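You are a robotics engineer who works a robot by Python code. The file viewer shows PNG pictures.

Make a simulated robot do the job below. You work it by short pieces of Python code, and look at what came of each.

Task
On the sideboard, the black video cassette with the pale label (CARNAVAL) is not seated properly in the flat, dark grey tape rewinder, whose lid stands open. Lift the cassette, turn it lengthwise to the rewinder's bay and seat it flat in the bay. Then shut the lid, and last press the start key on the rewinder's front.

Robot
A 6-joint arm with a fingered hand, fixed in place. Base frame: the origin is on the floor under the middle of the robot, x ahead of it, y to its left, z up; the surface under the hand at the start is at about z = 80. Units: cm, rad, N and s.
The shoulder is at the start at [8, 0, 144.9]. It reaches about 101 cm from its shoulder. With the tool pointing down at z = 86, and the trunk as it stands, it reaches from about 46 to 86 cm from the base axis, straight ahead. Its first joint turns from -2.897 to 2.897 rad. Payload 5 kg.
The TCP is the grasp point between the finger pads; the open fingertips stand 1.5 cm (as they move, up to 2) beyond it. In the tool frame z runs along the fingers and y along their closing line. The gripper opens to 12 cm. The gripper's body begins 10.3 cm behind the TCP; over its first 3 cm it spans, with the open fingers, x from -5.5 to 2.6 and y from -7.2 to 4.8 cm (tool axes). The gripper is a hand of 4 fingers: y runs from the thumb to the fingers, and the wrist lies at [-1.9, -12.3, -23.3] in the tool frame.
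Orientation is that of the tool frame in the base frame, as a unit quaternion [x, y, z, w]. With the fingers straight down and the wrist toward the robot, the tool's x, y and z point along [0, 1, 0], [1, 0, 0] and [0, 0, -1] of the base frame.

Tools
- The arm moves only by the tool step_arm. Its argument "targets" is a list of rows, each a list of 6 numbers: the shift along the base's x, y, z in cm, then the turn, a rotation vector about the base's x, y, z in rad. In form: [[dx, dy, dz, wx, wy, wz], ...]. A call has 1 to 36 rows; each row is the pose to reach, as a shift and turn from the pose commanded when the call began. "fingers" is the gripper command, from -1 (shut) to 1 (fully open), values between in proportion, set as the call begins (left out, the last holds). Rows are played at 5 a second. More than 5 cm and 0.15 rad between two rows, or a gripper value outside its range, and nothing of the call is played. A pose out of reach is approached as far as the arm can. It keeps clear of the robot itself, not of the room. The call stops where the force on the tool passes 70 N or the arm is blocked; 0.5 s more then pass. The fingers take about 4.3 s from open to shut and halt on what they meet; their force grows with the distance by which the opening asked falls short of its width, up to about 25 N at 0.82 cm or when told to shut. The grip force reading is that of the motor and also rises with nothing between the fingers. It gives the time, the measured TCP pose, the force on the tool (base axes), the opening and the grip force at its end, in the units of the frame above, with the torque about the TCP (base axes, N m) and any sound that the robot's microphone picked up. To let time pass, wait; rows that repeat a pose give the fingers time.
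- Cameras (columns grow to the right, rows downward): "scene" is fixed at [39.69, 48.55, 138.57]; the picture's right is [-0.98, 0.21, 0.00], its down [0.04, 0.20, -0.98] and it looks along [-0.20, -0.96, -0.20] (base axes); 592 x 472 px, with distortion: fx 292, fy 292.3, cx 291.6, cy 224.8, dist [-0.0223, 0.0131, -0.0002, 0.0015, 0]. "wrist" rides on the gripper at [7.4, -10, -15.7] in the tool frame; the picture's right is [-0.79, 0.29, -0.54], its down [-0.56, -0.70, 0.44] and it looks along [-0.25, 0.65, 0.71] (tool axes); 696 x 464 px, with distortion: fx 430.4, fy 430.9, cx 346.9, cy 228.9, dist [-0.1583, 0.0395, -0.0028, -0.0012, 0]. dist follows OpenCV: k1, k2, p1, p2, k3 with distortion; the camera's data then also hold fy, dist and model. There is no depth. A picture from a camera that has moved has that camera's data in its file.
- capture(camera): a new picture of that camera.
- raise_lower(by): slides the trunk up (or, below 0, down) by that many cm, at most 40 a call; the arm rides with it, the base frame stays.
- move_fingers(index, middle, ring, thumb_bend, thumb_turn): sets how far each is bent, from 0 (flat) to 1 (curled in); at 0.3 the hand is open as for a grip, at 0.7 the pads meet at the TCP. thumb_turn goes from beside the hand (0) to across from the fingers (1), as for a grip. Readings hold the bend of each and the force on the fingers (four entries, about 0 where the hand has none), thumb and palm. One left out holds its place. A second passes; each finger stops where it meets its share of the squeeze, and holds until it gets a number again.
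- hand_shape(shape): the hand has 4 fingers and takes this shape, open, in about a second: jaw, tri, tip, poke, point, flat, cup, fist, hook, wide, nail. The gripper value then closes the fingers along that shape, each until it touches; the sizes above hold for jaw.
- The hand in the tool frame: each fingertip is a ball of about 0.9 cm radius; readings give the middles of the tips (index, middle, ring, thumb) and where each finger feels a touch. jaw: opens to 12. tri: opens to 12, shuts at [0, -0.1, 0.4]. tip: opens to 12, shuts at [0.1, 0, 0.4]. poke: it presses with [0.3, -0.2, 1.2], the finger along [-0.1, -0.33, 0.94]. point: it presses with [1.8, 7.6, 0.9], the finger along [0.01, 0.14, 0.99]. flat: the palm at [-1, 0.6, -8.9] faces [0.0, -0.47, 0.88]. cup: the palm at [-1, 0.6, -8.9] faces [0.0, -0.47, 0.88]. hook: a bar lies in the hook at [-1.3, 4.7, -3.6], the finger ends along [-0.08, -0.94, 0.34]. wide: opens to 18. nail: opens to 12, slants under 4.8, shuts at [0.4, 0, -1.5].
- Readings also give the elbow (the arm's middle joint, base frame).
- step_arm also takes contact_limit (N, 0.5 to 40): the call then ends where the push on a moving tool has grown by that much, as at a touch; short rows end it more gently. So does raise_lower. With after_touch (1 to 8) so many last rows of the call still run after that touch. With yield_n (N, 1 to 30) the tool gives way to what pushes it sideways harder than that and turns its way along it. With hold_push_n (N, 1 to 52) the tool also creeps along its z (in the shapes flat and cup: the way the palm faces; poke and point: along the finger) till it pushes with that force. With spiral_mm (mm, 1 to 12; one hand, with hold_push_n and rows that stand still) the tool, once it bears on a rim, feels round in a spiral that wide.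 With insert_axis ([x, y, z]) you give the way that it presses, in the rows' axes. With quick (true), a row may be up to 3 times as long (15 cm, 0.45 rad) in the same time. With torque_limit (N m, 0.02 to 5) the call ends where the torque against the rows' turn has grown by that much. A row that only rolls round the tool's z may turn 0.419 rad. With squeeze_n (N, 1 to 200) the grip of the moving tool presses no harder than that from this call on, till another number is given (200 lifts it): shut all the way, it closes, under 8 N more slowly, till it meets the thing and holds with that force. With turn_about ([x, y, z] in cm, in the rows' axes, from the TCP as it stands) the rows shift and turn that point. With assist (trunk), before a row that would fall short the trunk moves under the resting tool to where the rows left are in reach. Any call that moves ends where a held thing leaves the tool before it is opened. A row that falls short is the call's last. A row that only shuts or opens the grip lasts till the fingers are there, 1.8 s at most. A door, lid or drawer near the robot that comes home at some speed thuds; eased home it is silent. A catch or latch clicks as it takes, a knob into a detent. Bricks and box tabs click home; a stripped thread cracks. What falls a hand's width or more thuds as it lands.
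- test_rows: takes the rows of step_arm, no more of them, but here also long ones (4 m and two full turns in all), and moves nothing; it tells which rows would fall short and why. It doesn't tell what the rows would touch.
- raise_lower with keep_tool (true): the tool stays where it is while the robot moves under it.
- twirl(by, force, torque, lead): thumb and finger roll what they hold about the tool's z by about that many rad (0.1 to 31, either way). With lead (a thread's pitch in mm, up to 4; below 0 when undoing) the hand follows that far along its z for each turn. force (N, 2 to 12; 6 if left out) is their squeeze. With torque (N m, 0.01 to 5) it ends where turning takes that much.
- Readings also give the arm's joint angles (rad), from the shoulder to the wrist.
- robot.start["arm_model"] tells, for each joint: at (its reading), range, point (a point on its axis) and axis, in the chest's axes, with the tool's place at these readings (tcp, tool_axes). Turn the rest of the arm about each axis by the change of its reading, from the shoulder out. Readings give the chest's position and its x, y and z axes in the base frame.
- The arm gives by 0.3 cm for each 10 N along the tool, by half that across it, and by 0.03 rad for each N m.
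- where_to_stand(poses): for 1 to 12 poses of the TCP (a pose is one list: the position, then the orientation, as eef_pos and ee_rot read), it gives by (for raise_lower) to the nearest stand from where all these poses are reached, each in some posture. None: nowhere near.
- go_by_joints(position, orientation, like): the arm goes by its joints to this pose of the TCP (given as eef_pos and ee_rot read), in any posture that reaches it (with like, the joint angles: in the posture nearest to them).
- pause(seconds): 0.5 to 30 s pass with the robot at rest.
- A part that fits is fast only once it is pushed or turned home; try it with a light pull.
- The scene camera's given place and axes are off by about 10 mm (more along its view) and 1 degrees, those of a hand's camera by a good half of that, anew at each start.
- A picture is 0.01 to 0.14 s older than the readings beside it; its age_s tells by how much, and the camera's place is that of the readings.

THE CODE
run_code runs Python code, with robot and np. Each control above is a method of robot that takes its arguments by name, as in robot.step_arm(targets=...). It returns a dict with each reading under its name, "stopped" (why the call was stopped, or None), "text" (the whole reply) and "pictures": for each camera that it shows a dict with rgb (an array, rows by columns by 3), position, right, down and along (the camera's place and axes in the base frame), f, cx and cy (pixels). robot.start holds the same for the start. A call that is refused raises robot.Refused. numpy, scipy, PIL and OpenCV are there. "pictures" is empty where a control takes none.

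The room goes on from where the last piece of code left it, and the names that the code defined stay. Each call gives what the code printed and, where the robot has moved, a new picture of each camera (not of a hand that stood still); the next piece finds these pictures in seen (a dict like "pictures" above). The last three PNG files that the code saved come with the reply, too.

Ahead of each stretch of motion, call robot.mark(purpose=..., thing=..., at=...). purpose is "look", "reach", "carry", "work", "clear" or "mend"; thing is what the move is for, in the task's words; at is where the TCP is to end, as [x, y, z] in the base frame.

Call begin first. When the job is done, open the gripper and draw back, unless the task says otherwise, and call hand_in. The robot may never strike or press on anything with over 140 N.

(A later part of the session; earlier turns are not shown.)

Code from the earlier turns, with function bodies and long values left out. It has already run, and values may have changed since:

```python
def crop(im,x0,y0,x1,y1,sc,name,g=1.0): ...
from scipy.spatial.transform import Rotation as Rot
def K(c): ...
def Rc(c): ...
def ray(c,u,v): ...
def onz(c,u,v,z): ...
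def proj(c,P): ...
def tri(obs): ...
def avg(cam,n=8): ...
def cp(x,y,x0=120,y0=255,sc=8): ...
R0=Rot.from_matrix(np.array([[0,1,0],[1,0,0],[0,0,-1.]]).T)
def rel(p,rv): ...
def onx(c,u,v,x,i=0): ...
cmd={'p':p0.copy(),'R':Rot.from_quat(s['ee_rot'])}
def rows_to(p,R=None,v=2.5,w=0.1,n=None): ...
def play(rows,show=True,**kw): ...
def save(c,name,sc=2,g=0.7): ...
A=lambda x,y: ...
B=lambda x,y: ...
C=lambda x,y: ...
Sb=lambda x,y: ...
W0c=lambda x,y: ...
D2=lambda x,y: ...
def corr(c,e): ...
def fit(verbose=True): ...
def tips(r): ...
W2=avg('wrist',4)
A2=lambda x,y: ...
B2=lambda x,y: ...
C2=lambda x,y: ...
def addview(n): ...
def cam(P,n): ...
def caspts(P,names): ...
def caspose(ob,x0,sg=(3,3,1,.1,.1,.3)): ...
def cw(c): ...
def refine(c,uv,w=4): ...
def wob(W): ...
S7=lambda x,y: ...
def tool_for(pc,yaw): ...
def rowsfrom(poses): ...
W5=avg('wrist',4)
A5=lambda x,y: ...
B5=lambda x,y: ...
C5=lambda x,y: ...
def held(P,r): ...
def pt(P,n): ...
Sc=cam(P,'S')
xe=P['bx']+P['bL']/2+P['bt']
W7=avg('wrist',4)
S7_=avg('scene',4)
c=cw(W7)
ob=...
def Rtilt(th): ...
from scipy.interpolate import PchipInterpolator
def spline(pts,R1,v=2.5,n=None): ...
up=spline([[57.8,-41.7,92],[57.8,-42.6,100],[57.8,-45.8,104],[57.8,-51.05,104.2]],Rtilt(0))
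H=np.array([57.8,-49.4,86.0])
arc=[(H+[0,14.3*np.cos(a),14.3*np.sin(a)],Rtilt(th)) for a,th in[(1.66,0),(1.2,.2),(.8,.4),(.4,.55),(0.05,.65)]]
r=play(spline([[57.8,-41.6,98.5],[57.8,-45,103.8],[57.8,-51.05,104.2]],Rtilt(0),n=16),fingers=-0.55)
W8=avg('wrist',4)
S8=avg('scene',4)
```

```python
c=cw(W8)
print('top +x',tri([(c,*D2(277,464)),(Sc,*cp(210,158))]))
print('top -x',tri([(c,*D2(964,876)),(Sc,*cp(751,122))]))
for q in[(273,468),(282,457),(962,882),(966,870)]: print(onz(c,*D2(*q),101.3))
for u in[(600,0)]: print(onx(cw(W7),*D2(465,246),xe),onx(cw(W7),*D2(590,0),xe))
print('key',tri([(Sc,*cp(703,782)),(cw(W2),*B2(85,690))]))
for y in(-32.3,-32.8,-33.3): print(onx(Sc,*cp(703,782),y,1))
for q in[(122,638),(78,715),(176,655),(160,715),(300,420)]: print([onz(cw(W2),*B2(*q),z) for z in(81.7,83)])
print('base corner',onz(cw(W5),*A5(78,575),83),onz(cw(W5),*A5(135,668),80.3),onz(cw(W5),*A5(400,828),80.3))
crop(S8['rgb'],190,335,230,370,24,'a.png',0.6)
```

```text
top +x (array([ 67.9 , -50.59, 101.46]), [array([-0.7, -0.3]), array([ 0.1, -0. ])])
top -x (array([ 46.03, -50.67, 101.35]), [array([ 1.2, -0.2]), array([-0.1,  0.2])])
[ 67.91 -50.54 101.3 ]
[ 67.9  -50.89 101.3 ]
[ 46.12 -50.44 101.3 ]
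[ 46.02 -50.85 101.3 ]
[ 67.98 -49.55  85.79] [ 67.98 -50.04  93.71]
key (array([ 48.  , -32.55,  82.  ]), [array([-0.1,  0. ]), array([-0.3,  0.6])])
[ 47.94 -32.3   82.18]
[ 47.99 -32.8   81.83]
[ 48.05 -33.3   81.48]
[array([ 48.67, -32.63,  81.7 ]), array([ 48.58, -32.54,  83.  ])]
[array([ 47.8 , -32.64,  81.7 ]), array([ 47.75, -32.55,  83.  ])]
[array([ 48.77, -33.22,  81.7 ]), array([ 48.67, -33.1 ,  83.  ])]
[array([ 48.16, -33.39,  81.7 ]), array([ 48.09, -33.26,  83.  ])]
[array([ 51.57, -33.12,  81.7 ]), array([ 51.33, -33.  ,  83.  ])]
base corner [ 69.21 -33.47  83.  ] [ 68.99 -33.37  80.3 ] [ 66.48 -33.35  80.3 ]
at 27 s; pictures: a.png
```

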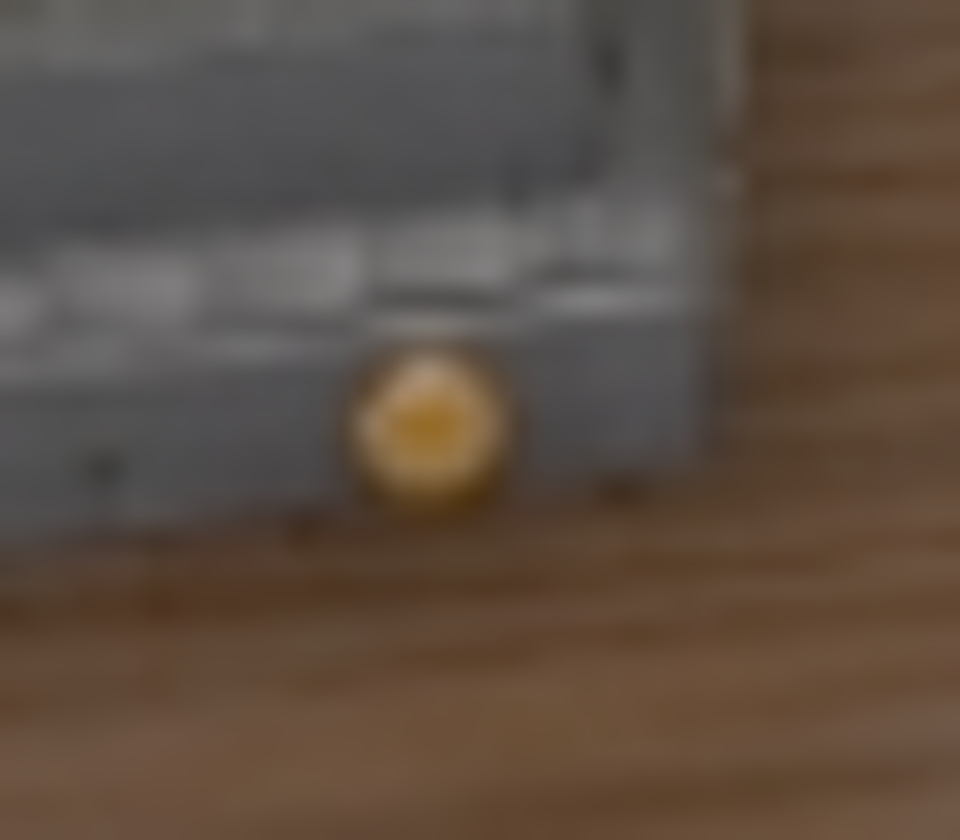

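```python
H=np.array([57.8,-49.45,85.9])
def lidpose(adeg,th=None,rf=None):
    a=np.radians(adeg); th=0.65*(94-adeg)/86 if th is None else th
    ph=np.pi/2-a-th
    rf=min(13.9,14.45-3.9*np.sin(ph)) if rf is None else rf
    e=np.array([0,np.cos(a),np.sin(a)]);n=np.array([0,-np.sin(a),np.cos(a)])
    R=Rtilt(th); return H+rf*e+1.3*n-R.apply([0,1.9,0.55]),R
print(lidpose(94)[0],lidpose(55)[0])
robot.mark(purpose='reach',thing='rewinder lid',at=[57.8,-50.6,100.3])
r=play(rows_to([57.8,-50.6,100.3],v=1.3),fingers=-0.67,contact_limit=4,show=False); print(r['stopped'],r['eef_pos'],r['fingertips'],r['finger forces'])
if not r['stopped']:
    robot.mark(purpose='work',thing='rewinder lid',at=[float(x) for x in lidpose(0,0.65)[0]])
    r=play(rowsfrom([lidpose(a) for a in np.linspace(94,52,10)]),contact_limit=6)
W9=avg('wrist',4);S9=avg('scene',4);r9=r
print(tips(r))
save(W9,'a.png',2,0.6)
crop(S9['rgb'],120,215,240,375,7,'b.png',0.6)
```

```text
[ 57.8  -49.82 100.23] [ 57.8  -40.94  97.46]
None [57.84, -50.58, 100.27] [[0.82, 1.88, 0.48], [-1.45, 1.97, 0.39], [-3.59, 1.97, -0.05], [-0.07, -2.0, 0.41]] [0.0, 0.0, 0.0, 0.1, 0.1, 0.0]
time_s: 33.5
eef_pos: [57.86, -40.34, 96.99]
ee_rot: [0.987, 0.0, 0.001, 0.16]
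force: [0.1, -0.2, -0.3]
ft_torque: [0.01, 0.02, 0.05]
finger_gap: 1.98
gripper_force: 0.1
shape: jaw
bend: [0.63, 0.63, 0.63, 0.63, 1.0]
finger forces: [0.1, 0.0, 0.0, 0.0, 0.1, 0.1]
fingertips: [[0.82, 1.88, 0.48], [-1.38, 1.9, 0.47], [-3.59, 1.97, -0.05], [-0.07, -2.0, 0.41]]
joint angles: [0.419, 0.386, 0.0, 1.491, -0.864, -1.421, 1.079]
elbow: [25.25, -7.86, 108.71]
joints allow a turn about the tool's z of: [1.571, -3.665]
trunk travel left (down, up): [-72.8, 11.2]
chest position: [-0.04, 0.01, 144.89]
chest axes: [[1.0, 0.0, 0.0], [0.0, 1.0, 0.0001], [0.0, -0.0001, 1.0]]
[[ 58.68 -42.28  97.13]
 [ 56.48 -42.29  97.14]
 [ 54.27 -42.19  97.65]
 [ 57.79 -38.57  95.97]]
at 34 s; pictures: scene, wrist, a.png, b.png
```

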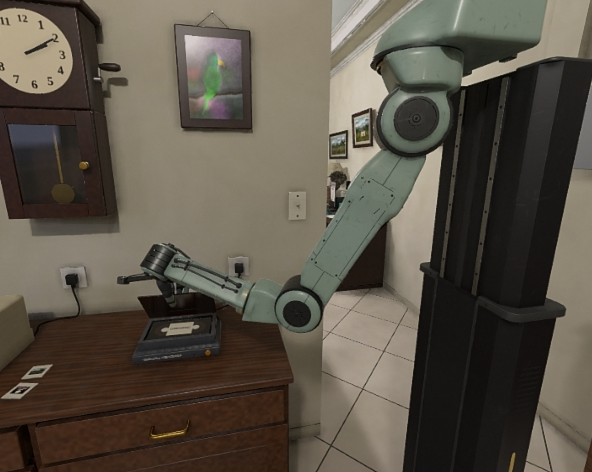

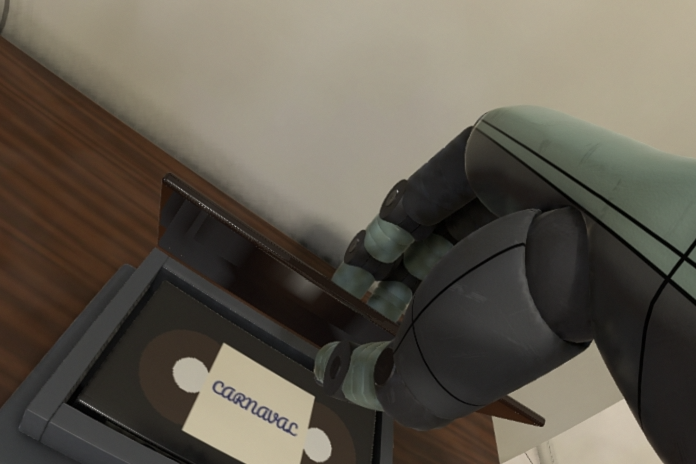

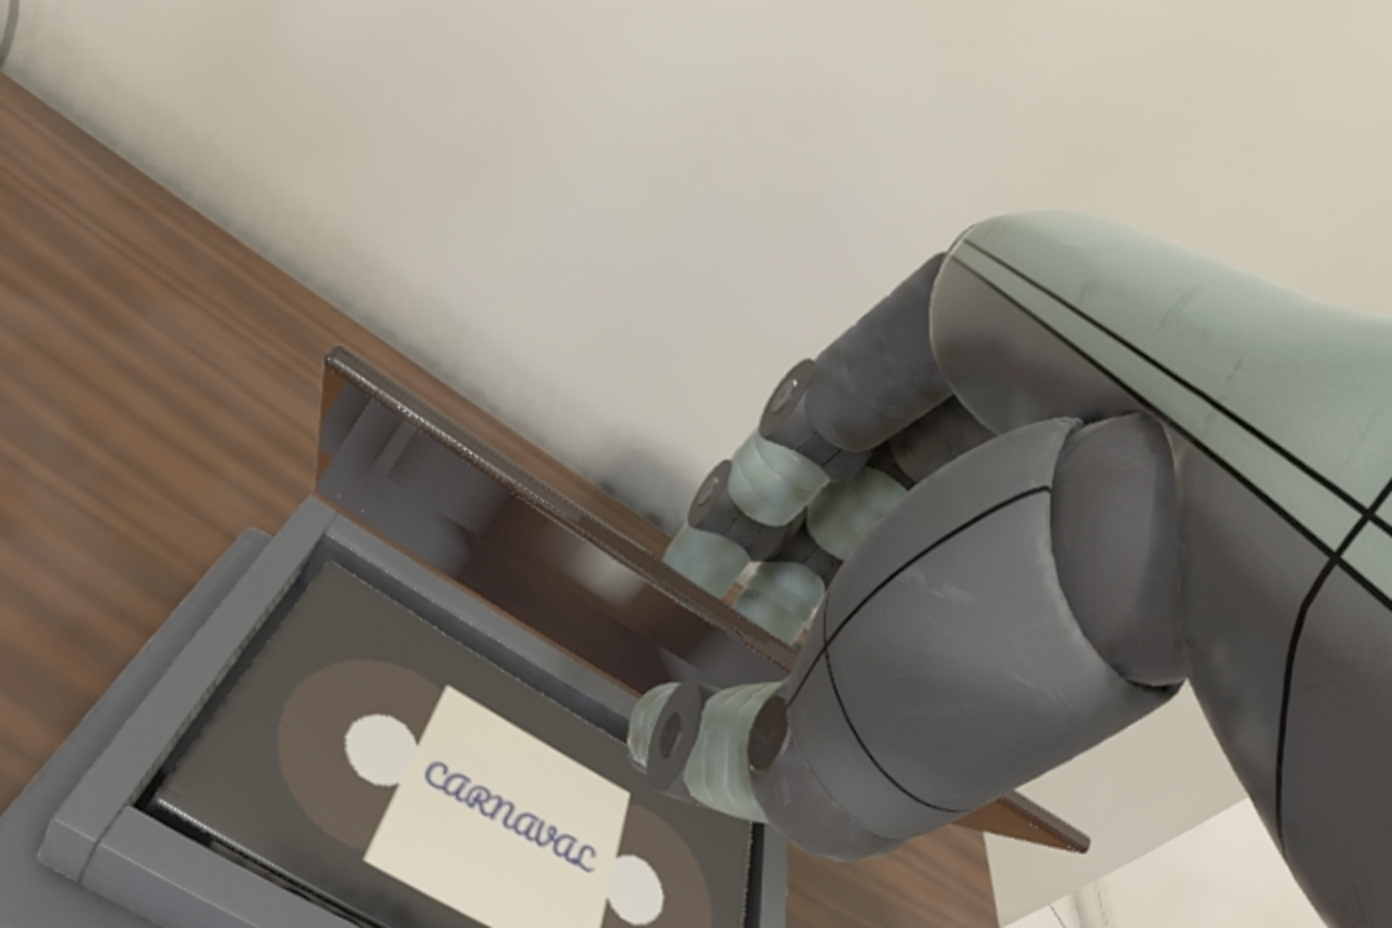

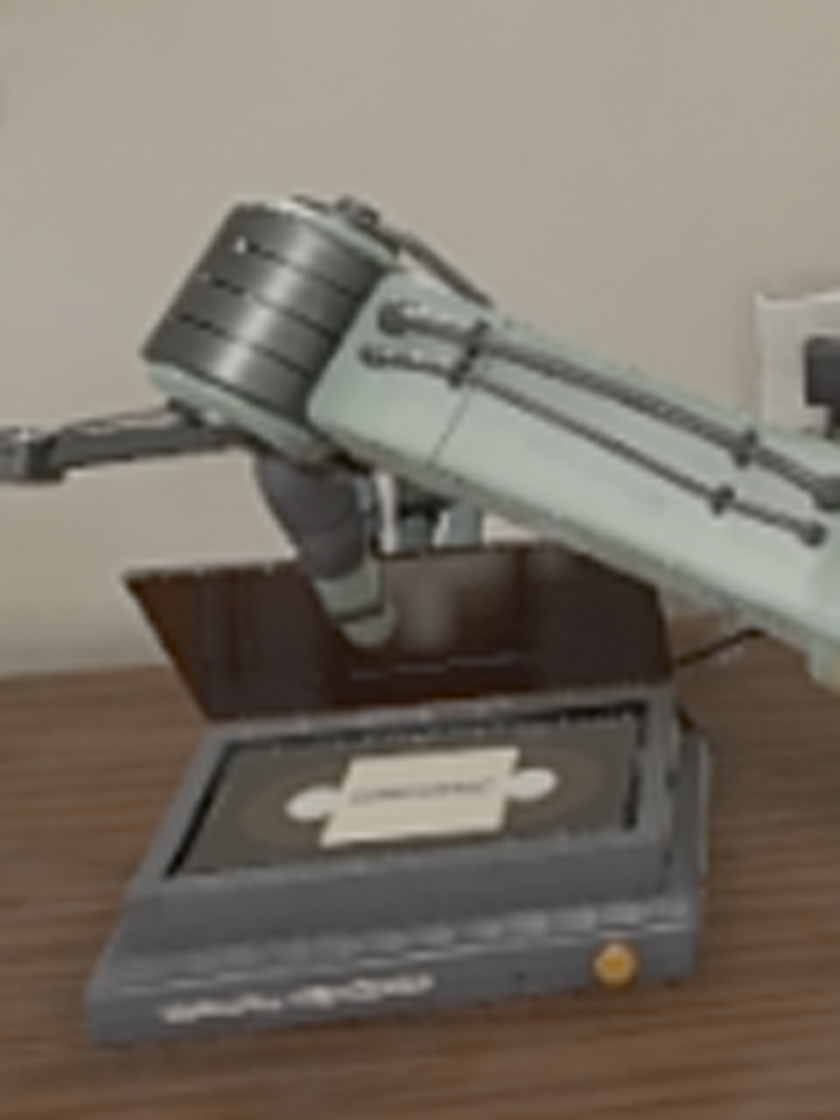

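```python
robot.mark(purpose='work',thing='rewinder lid',at=[float(x) for x in lidpose(0,0.62,13.6)[0]])
poses=[lidpose(a) for a in np.linspace(48,16,8)]+[lidpose(12,0.61,12.3),lidpose(8,0.62,12.9),lidpose(4.5,0.62,13.4),lidpose(2,0.62,13.6),lidpose(0.5,0.62,13.6),lidpose(-0.5,0.62,13.6),lidpose(-1.3,0.62,13.6)]
r=play(rowsfrom(poses),contact_limit=4)
W10=avg('wrist',4);S10=avg('scene',4);r10=r
print(tips(r))
save(W10,'a.png',2,0.6)
crop(S10['rgb'],120,255,240,375,8,'b.png',0.6)
```

```text
time_s: 39.6
eef_pos: [57.68, -33.98, 86.81]
ee_rot: [0.952, -0.002, 0.0, 0.305]
force: [0.8, 0.5, 2.0]
ft_torque: [-0.05, 0.02, 0.02]
finger_gap: 1.98
gripper_force: 0.1
shape: jaw
bend: [0.63, 0.63, 0.63, 0.63, 1.0]
finger forces: [0.1, 1.6, 0.1, 0.0, 0.0, 0.0]
fingertips: [[0.82, 1.88, 0.48], [-1.54, 1.86, 0.58], [-3.59, 1.97, -0.05], [-0.07, -2.0, 0.41]]
touch: [-, [-1.77, 1.61, 1.48], -, -]
joint angles: [0.215, 0.3, 0.0, 1.127, -1.292, -1.326, 1.648]
elbow: [23.31, -3.35, 107.06]
joints allow a turn about the tool's z of: [1.047, -4.014]
trunk travel left (down, up): [-72.8, 11.2]
chest position: [-0.06, 0.03, 144.89]
chest axes: [[1.0, 0.0, 0.0001], [0.0, 1.0, 0.0], [-0.0001, 0.0, 1.0]]
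heard: thud
stopped in row 15: the force on the tool changed by as much as was asked; the commanded pose now lies on the row's line, as far along as the tool got
[[ 58.49 -35.79  87.51]
 [ 56.13 -35.82  87.42]
 [ 54.08 -35.54  87.99]
 [ 57.62 -32.59  85.31]]
at 40 s; pictures: scene, wrist, a.png, b.png
```

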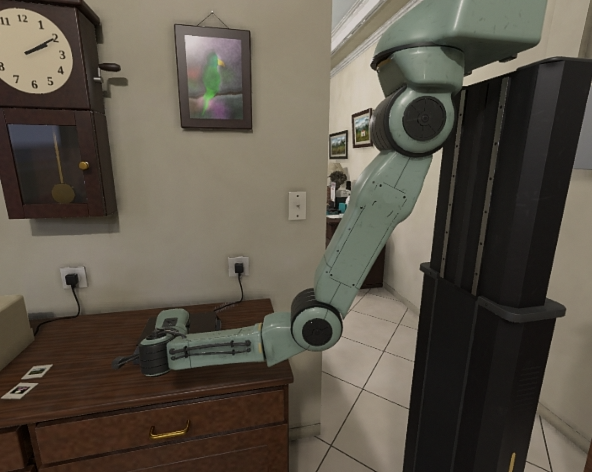

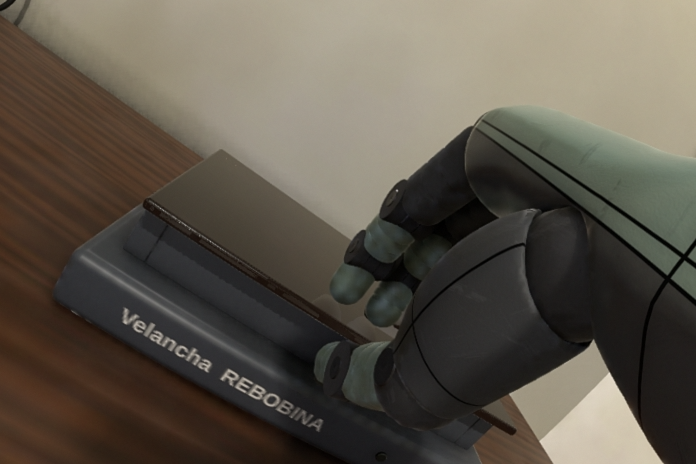

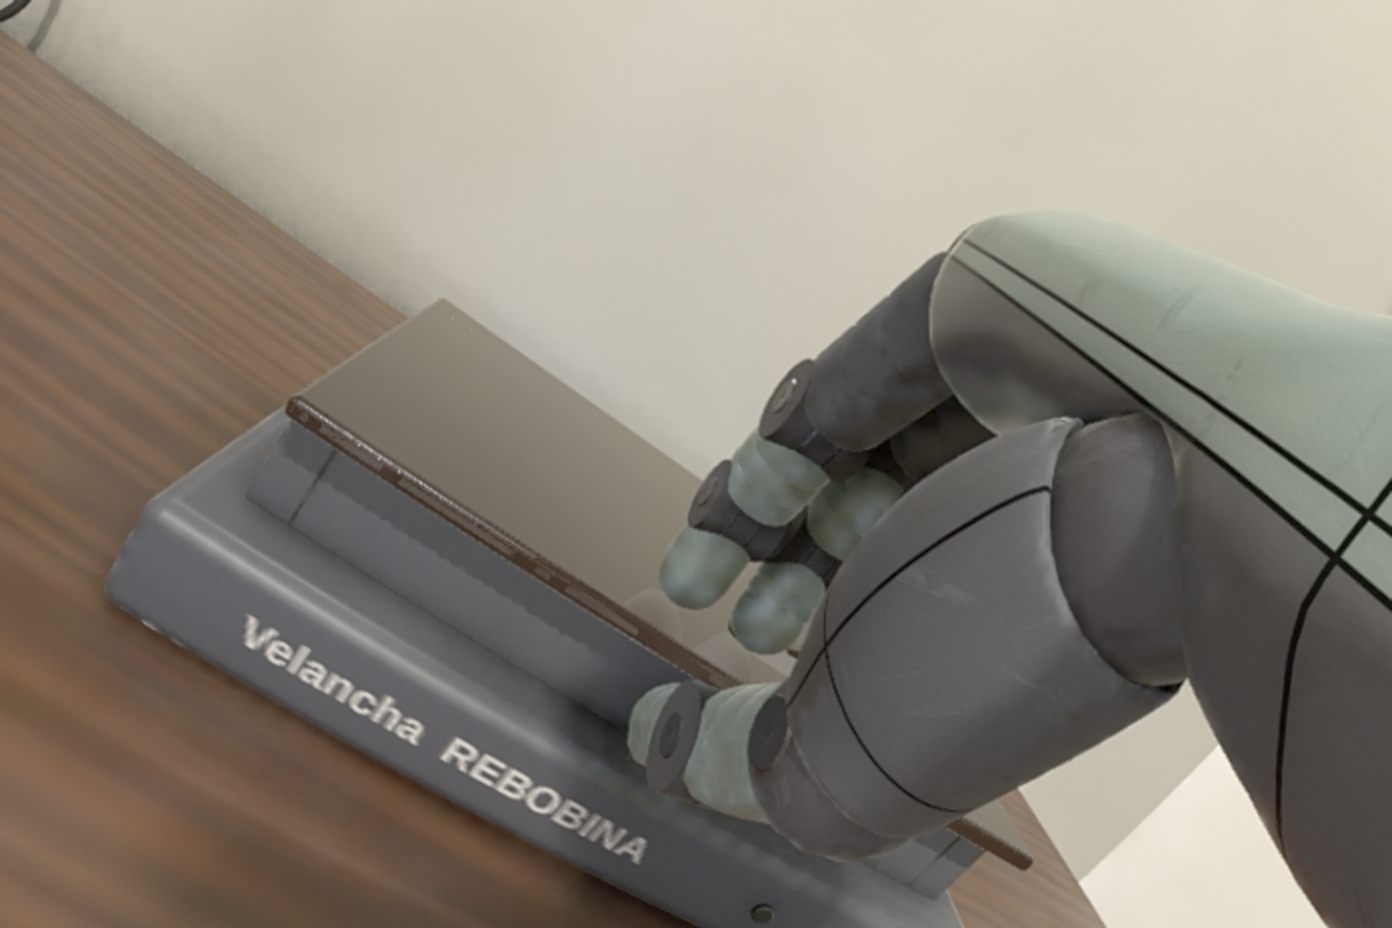

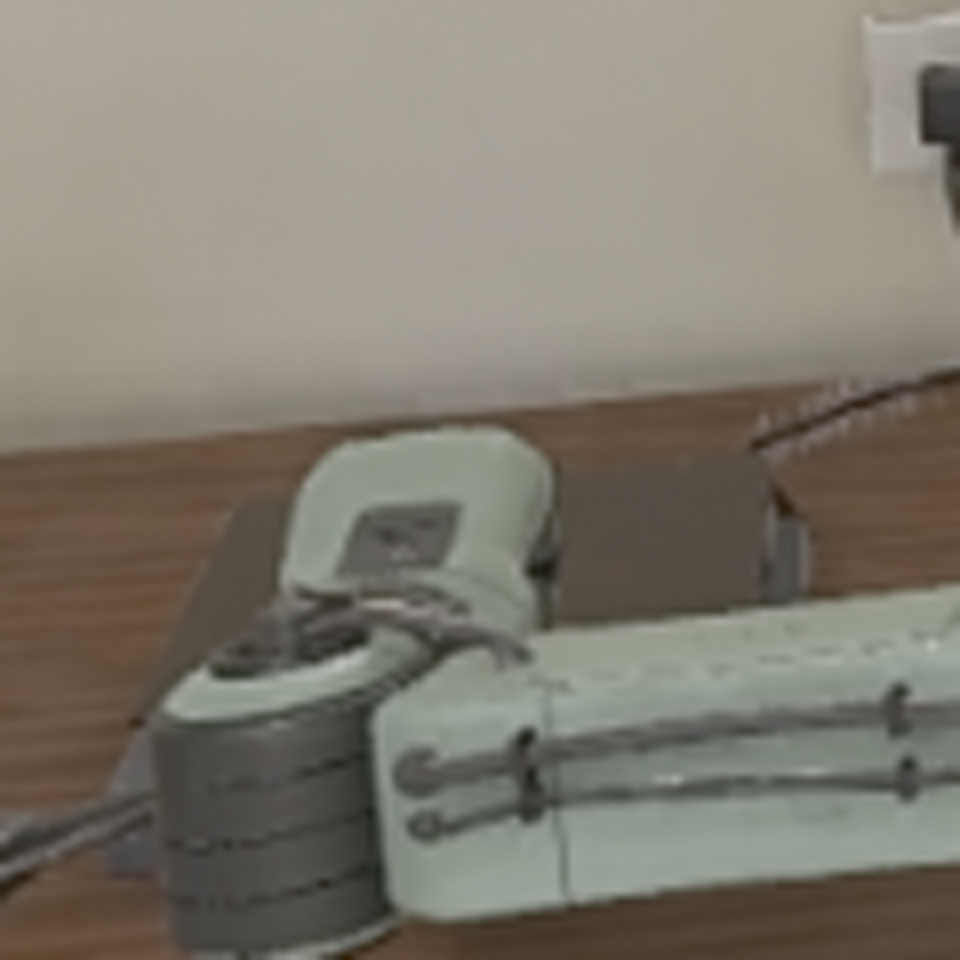

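```python
c=cw(W10)
print('back top',onx(c,*D2(442,297),67.93),'front top',onx(c,*D2(293,395),67.93),'front bottom',onx(c,*D2(284,410),67.93),'-x front',onx(c,*D2(1034,861),45.98))
print('wall foot',onx(c,*D2(246,497),67.98),'led',onx(c,*D2(762,913),-33.2,1))
Rk=Rtilt(0.62); key=np.array([47.97,-32.6,81.8]); th_t=np.array([0,-6.3,0.35])
pk=key+[0,0.9,0]-Rk.apply(th_t); print(pk, 'fingers',pk+Rk.apply([0,6.3,0.6]))
go=spline([[56.8,-32.6,87.9],[52,-32.6,87.6],pk+[0,2.0,0]],Rk,n=18)
print(robot.test_rows(targets=go+[list(pk+[0,-1,0]-cmd['p'])+go[-1][3:]])['text'])
crop(W10['rgb'],40,130,260,330,5,'a.png',0.5)
```

```text
back top [ 67.93 -48.33  86.7 ] front top [ 67.93 -33.45  86.73] front bottom [ 67.93 -33.47  86.35] -x front [ 45.98 -33.88  86.5 ]
wall foot [ 67.98 -35.31  83.2 ] led [ 51.98 -33.2   81.68]
[ 47.97 -36.62  85.75] fingers [ 47.97 -42.1   88.92]
every row is in reach
fingertips at the last pose, as now bent (base frame): [[48.8, -39.4, 86.2], [46.5, -39.4, 86.3], [44.4, -39.2, 86.7], [48.0, -36.2, 84.1]]
at 40 s; pictures: scene, wrist, a.png
```

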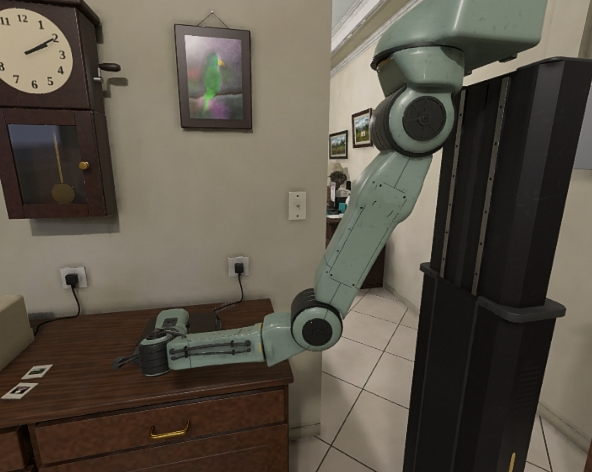

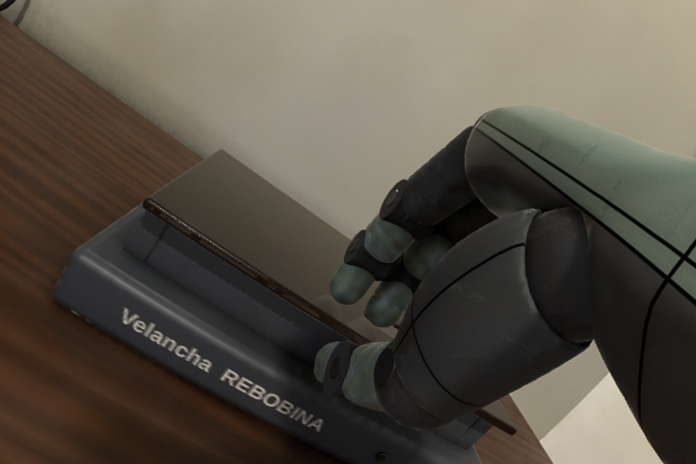

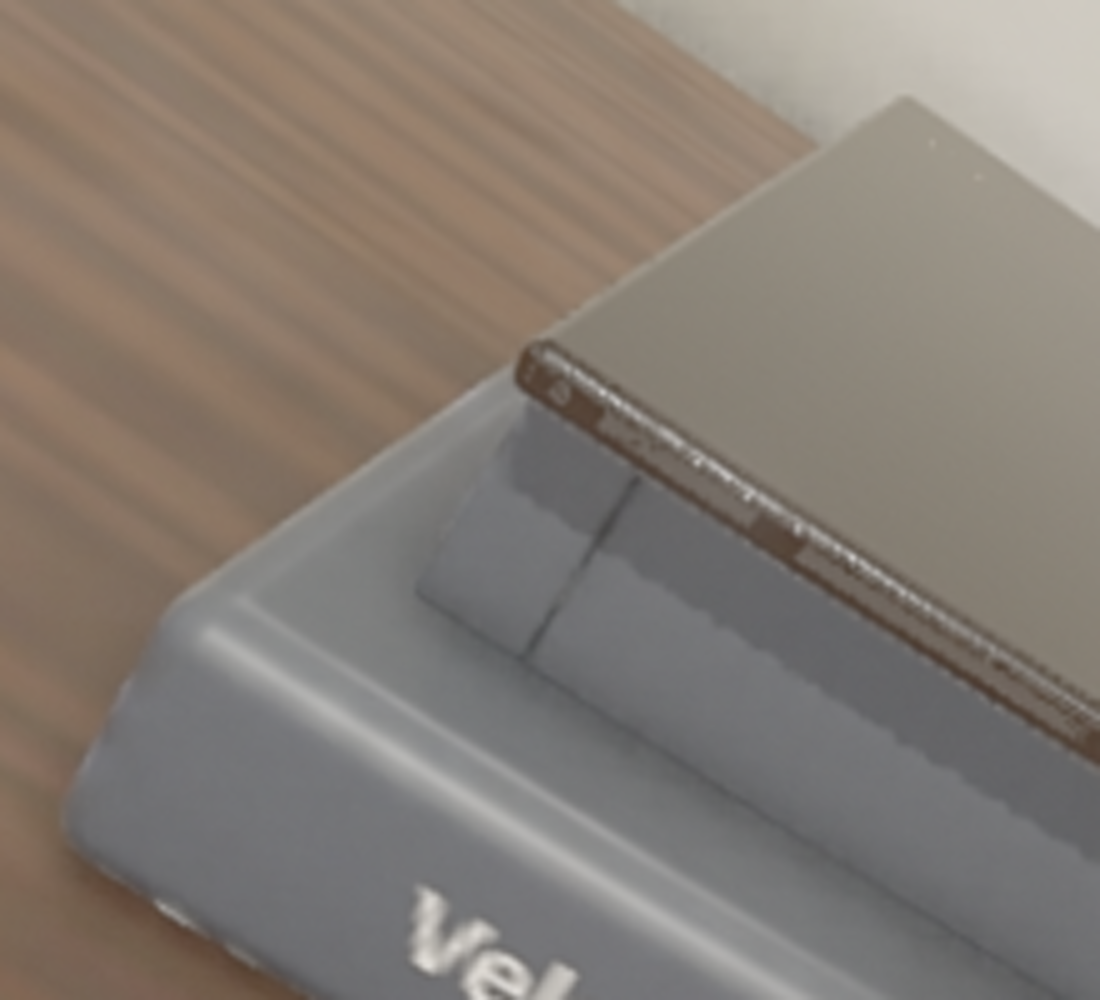

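```python
robot.mark(purpose='reach',thing='start key',at=[float(x) for x in pk+[0,1.5,0]])
go=spline([[56.9,-33.5,87.6],[52,-33.8,87.3],pk+[0,1.5,0]],Rk,n=17)
r=play(go,fingers=0.8)
W11=avg('wrist',4);S11=avg('scene',4);r11=r
print(tips(r))
save(W11,'a.png',2,0.6)
crop(W11['rgb'],200,344,360,464,6,'b.png',0.6)
print((proj(cw(W11),[key,tips(r)[3]])-[200,344]+.5)*6)
```

```text
time_s: 43.3
eef_pos: [48.1, -35.11, 85.6]
ee_rot: [0.952, -0.001, 0.001, 0.305]
force: [0.1, 0.0, 0.6]
ft_torque: [-0.01, 0.01, -0.01]
finger_gap: 10.92
gripper_force: 0.0
shape: jaw
bend: [0.34, 0.34, 0.34, 0.34, 0.98]
finger forces: [0.1, 0.1, 0.0, 0.0, 0.0, 0.0]
fingertips: [[0.79, 6.36, 0.5], [-1.44, 6.34, 0.49], [-3.62, 6.42, -0.01], [-0.09, -6.4, 0.46]]
joint angles: [0.293, 0.061, 0.0, 1.414, -1.281, -1.264, 1.578]
elbow: [14.06, -2.0, 104.45]
joints allow a turn about the tool's z of: [1.571, -4.189]
trunk travel left (down, up): [-72.8, 11.2]
chest position: [-0.03, 0.02, 144.89]
chest axes: [[1.0, 0.0, 0.0], [0.0, 1.0, 0.0], [0.0, 0.0, 1.0]]
[[ 48.87 -40.58  88.89]
 [ 46.64 -40.55  88.88]
 [ 44.46 -40.32  89.33]
 [ 48.03 -30.17  81.51]]
[[640.63 448.7 ]
 [604.48 736.49]]
at 43 s; pictures: scene, wrist, a.png, b.png
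```

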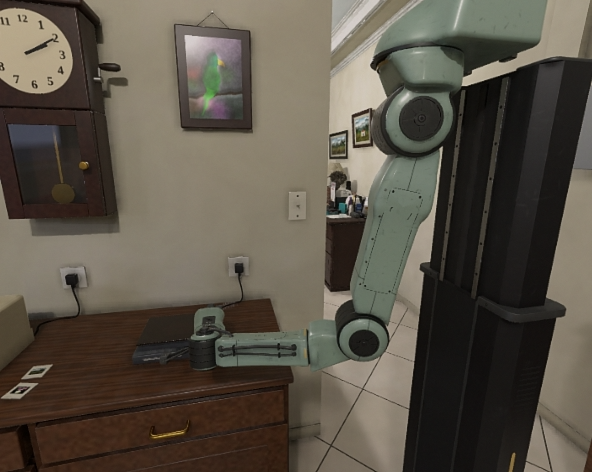

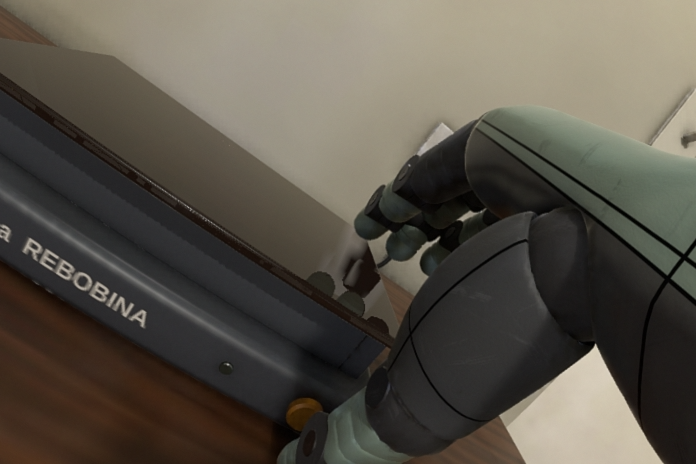

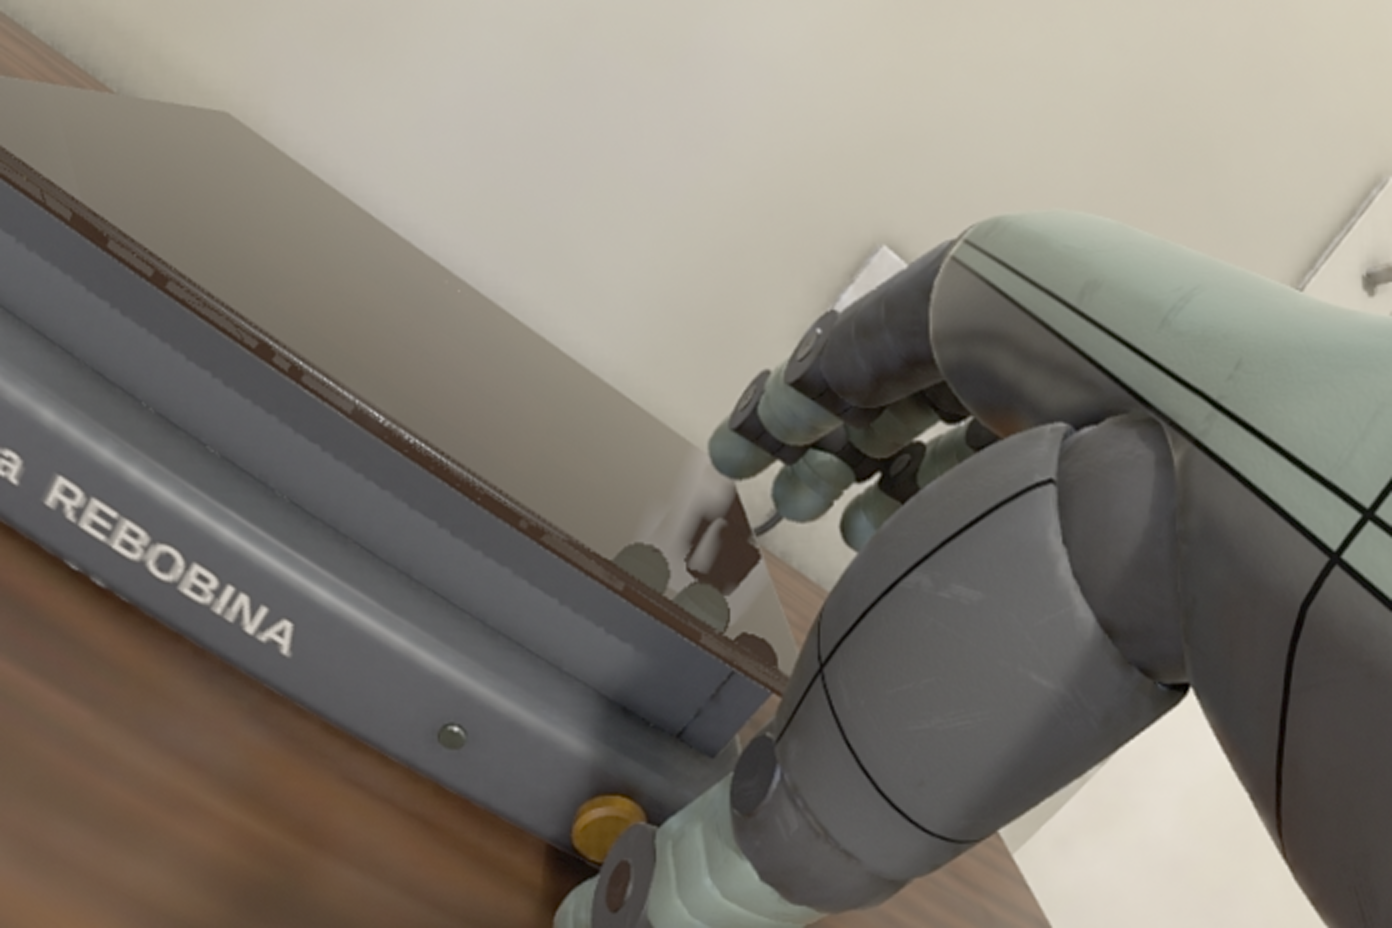

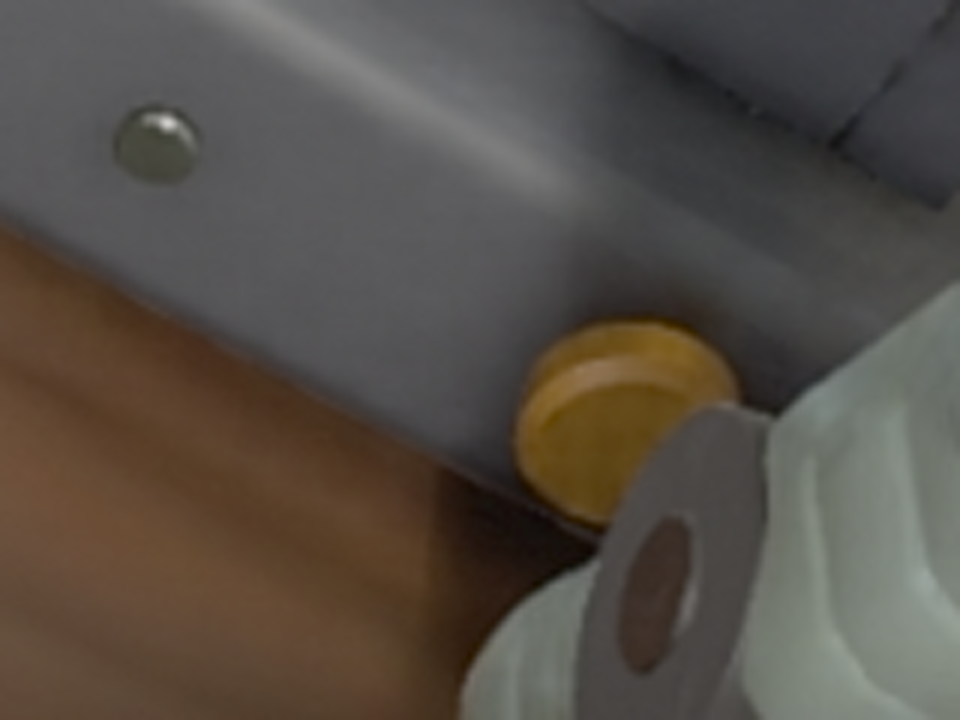

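```python
print(onx(cw(W11),*cp(620,450,200,344,6),-32.6,1))
robot.mark(purpose='work',thing='start key',at=[48.1,-37.1,85.85])
rows=[[0.05,-0.6,0.15,0,0,0],[0.08,-1.1,0.25,0,0,0]]+[[0.08,-y,0.25,0,0,0] for y in(1.4,1.6,1.75,1.9,2.05,2.2,2.35)]+[[0.08,-1.6,0.25,0,0,0],[0.08,-0.6,0.3,0,0,0]]
r=play(rows,contact_limit=6,after_touch=2)
W12=avg('wrist',4);r12=r
print(tips(r))
crop(W12['rgb'],200,344,360,464,6,'b.png',0.6)
```

```text
[ 48.08 -32.6   81.71]
time_s: 46.3
eef_pos: [48.06, -35.73, 85.8]
ee_rot: [0.952, -0.001, 0.002, 0.306]
force: [0.2, -0.5, -0.1]
ft_torque: [-0.05, 0.02, -0.02]
finger_gap: 10.89
gripper_force: 0.1
shape: jaw
bend: [0.34, 0.34, 0.34, 0.34, 0.98]
finger forces: [0.1, 0.0, 0.0, 0.0, 0.0, 0.0]
fingertips: [[0.79, 6.36, 0.5], [-1.44, 6.34, 0.49], [-3.62, 6.42, -0.01], [-0.02, -6.41, 0.42]]
joint angles: [0.307, 0.065, 0.0, 1.414, -1.281, -1.251, 1.571]
elbow: [13.97, -1.73, 104.42]
joints allow a turn about the tool's z of: [1.571, -4.189]
trunk travel left (down, up): [-72.8, 11.2]
chest position: [-0.05, 0.04, 144.89]
chest axes: [[1.0, -0.0001, 0.0], [0.0001, 1.0, -0.0001], [0.0, 0.0001, 1.0]]
heard: click
[[ 48.83 -41.19  89.1 ]
 [ 46.6  -41.17  89.09]
 [ 44.42 -40.94  89.53]
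 [ 48.06 -30.77  81.72]]
at 46 s; pictures: scene, wrist, b.png
```

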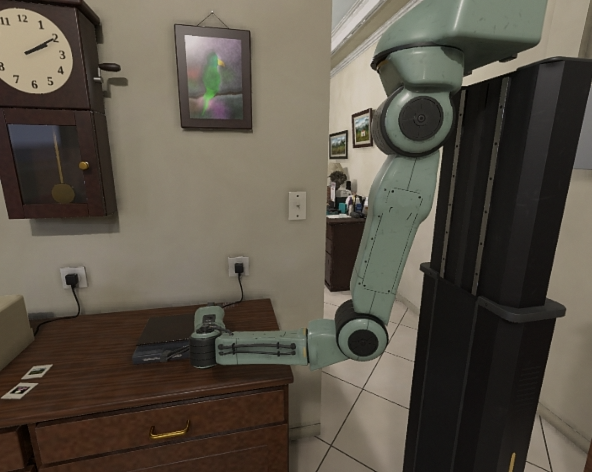

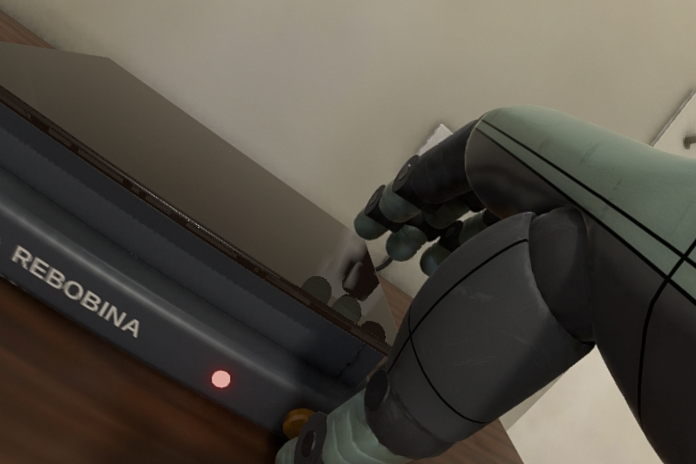

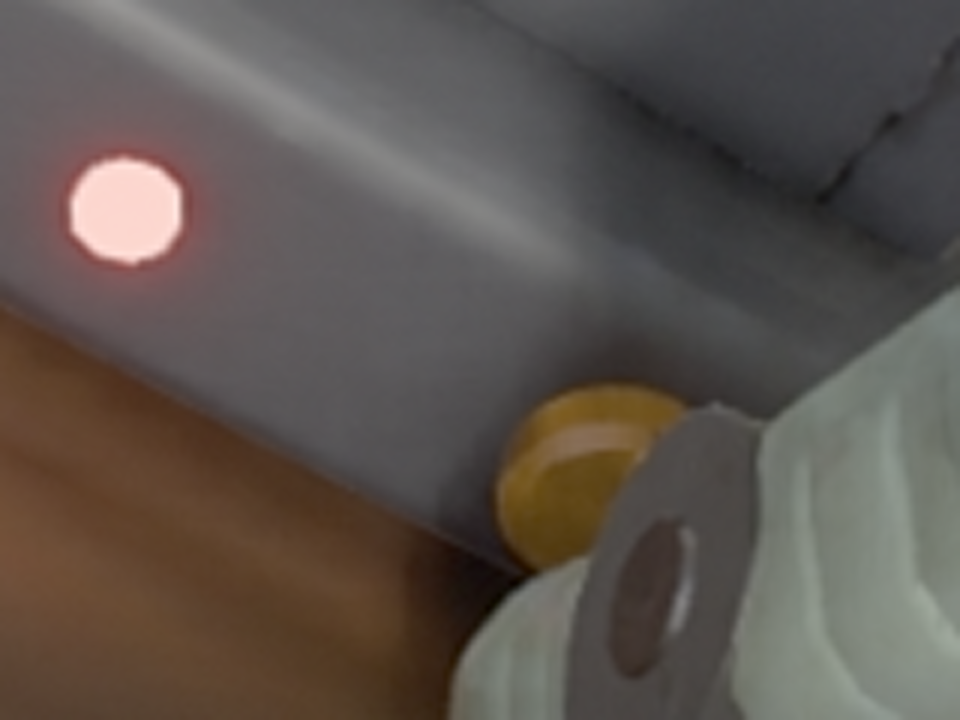

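```python
back=spline([[48.8,-33.6,89],[54,-30,106]],Rtilt(0.4),n=12)
t=robot.test_rows(targets=back)['text']; print(t)
if t.startswith('every row'):
    robot.mark(purpose='clear',thing='start key',at=[54,-30,106])
    r=play(back,fingers=1)
S13=avg('scene',4)
crop(S13['rgb'],120,255,240,375,8,'b.png',0.6)
```

```text
every row is in reach
fingertips at the last pose, as now bent (base frame): [[54.9, -36.0, 107.8], [52.7, -36.0, 107.8], [50.5, -35.9, 108.3], [54.0, -24.2, 102.9]]
time_s: 49.1
eef_pos: [53.82, -30.06, 105.77]
ee_rot: [0.979, 0.003, 0.001, 0.202]
force: [0.7, -1.1, -0.5]
ft_torque: [0.0, -0.01, 0.0]
finger_gap: 11.39
gripper_force: 0.1
shape: jaw
bend: [0.3, 0.3, 0.3, 0.33, 0.97]
finger forces: [0.0, 0.0, 0.0, 0.1, 0.1, 0.0]
fingertips: [[0.8, 6.86, 0.29], [-1.31, 6.92, 0.51], [-3.63, 6.95, 0.07], [-0.05, -6.94, 0.31]]
joint angles: [0.215, 0.267, 0.0, 1.894, -1.023, -1.689, 0.956]
elbow: [22.34, -2.91, 107.09]
joints allow a turn about the tool's z of: [0.524, -2.269]
trunk travel left (down, up): [-72.8, 11.2]
chest position: [-0.03, 0.0, 144.89]
chest axes: [[1.0, 0.0, -0.0001], [0.0, 1.0, 0.0002], [0.0001, -0.0002, 1.0]]
at 49 s; pictures: scene, wrist, b.png
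```

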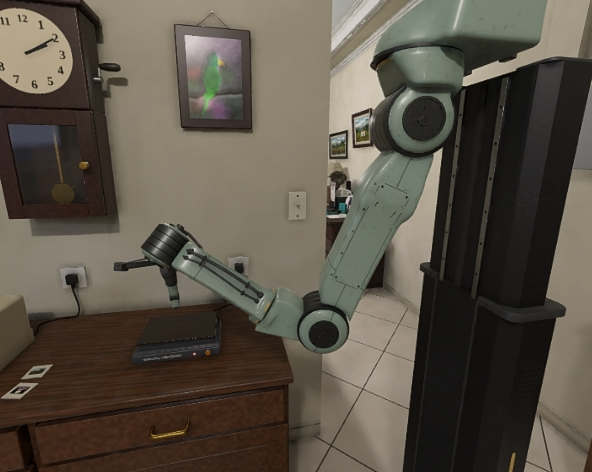

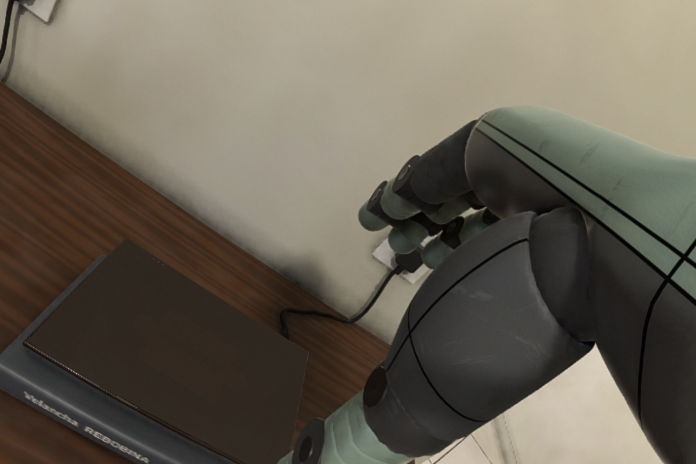

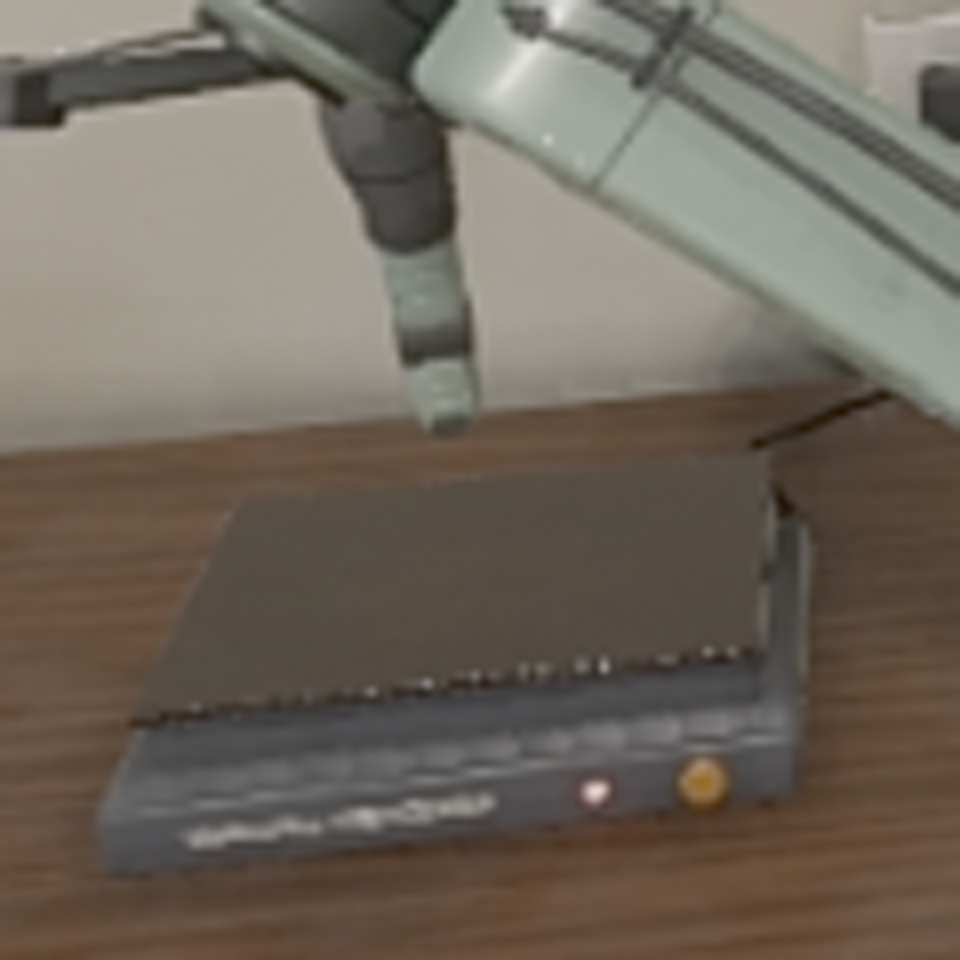

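Request:
hand_in()

```text
Handed in.
```

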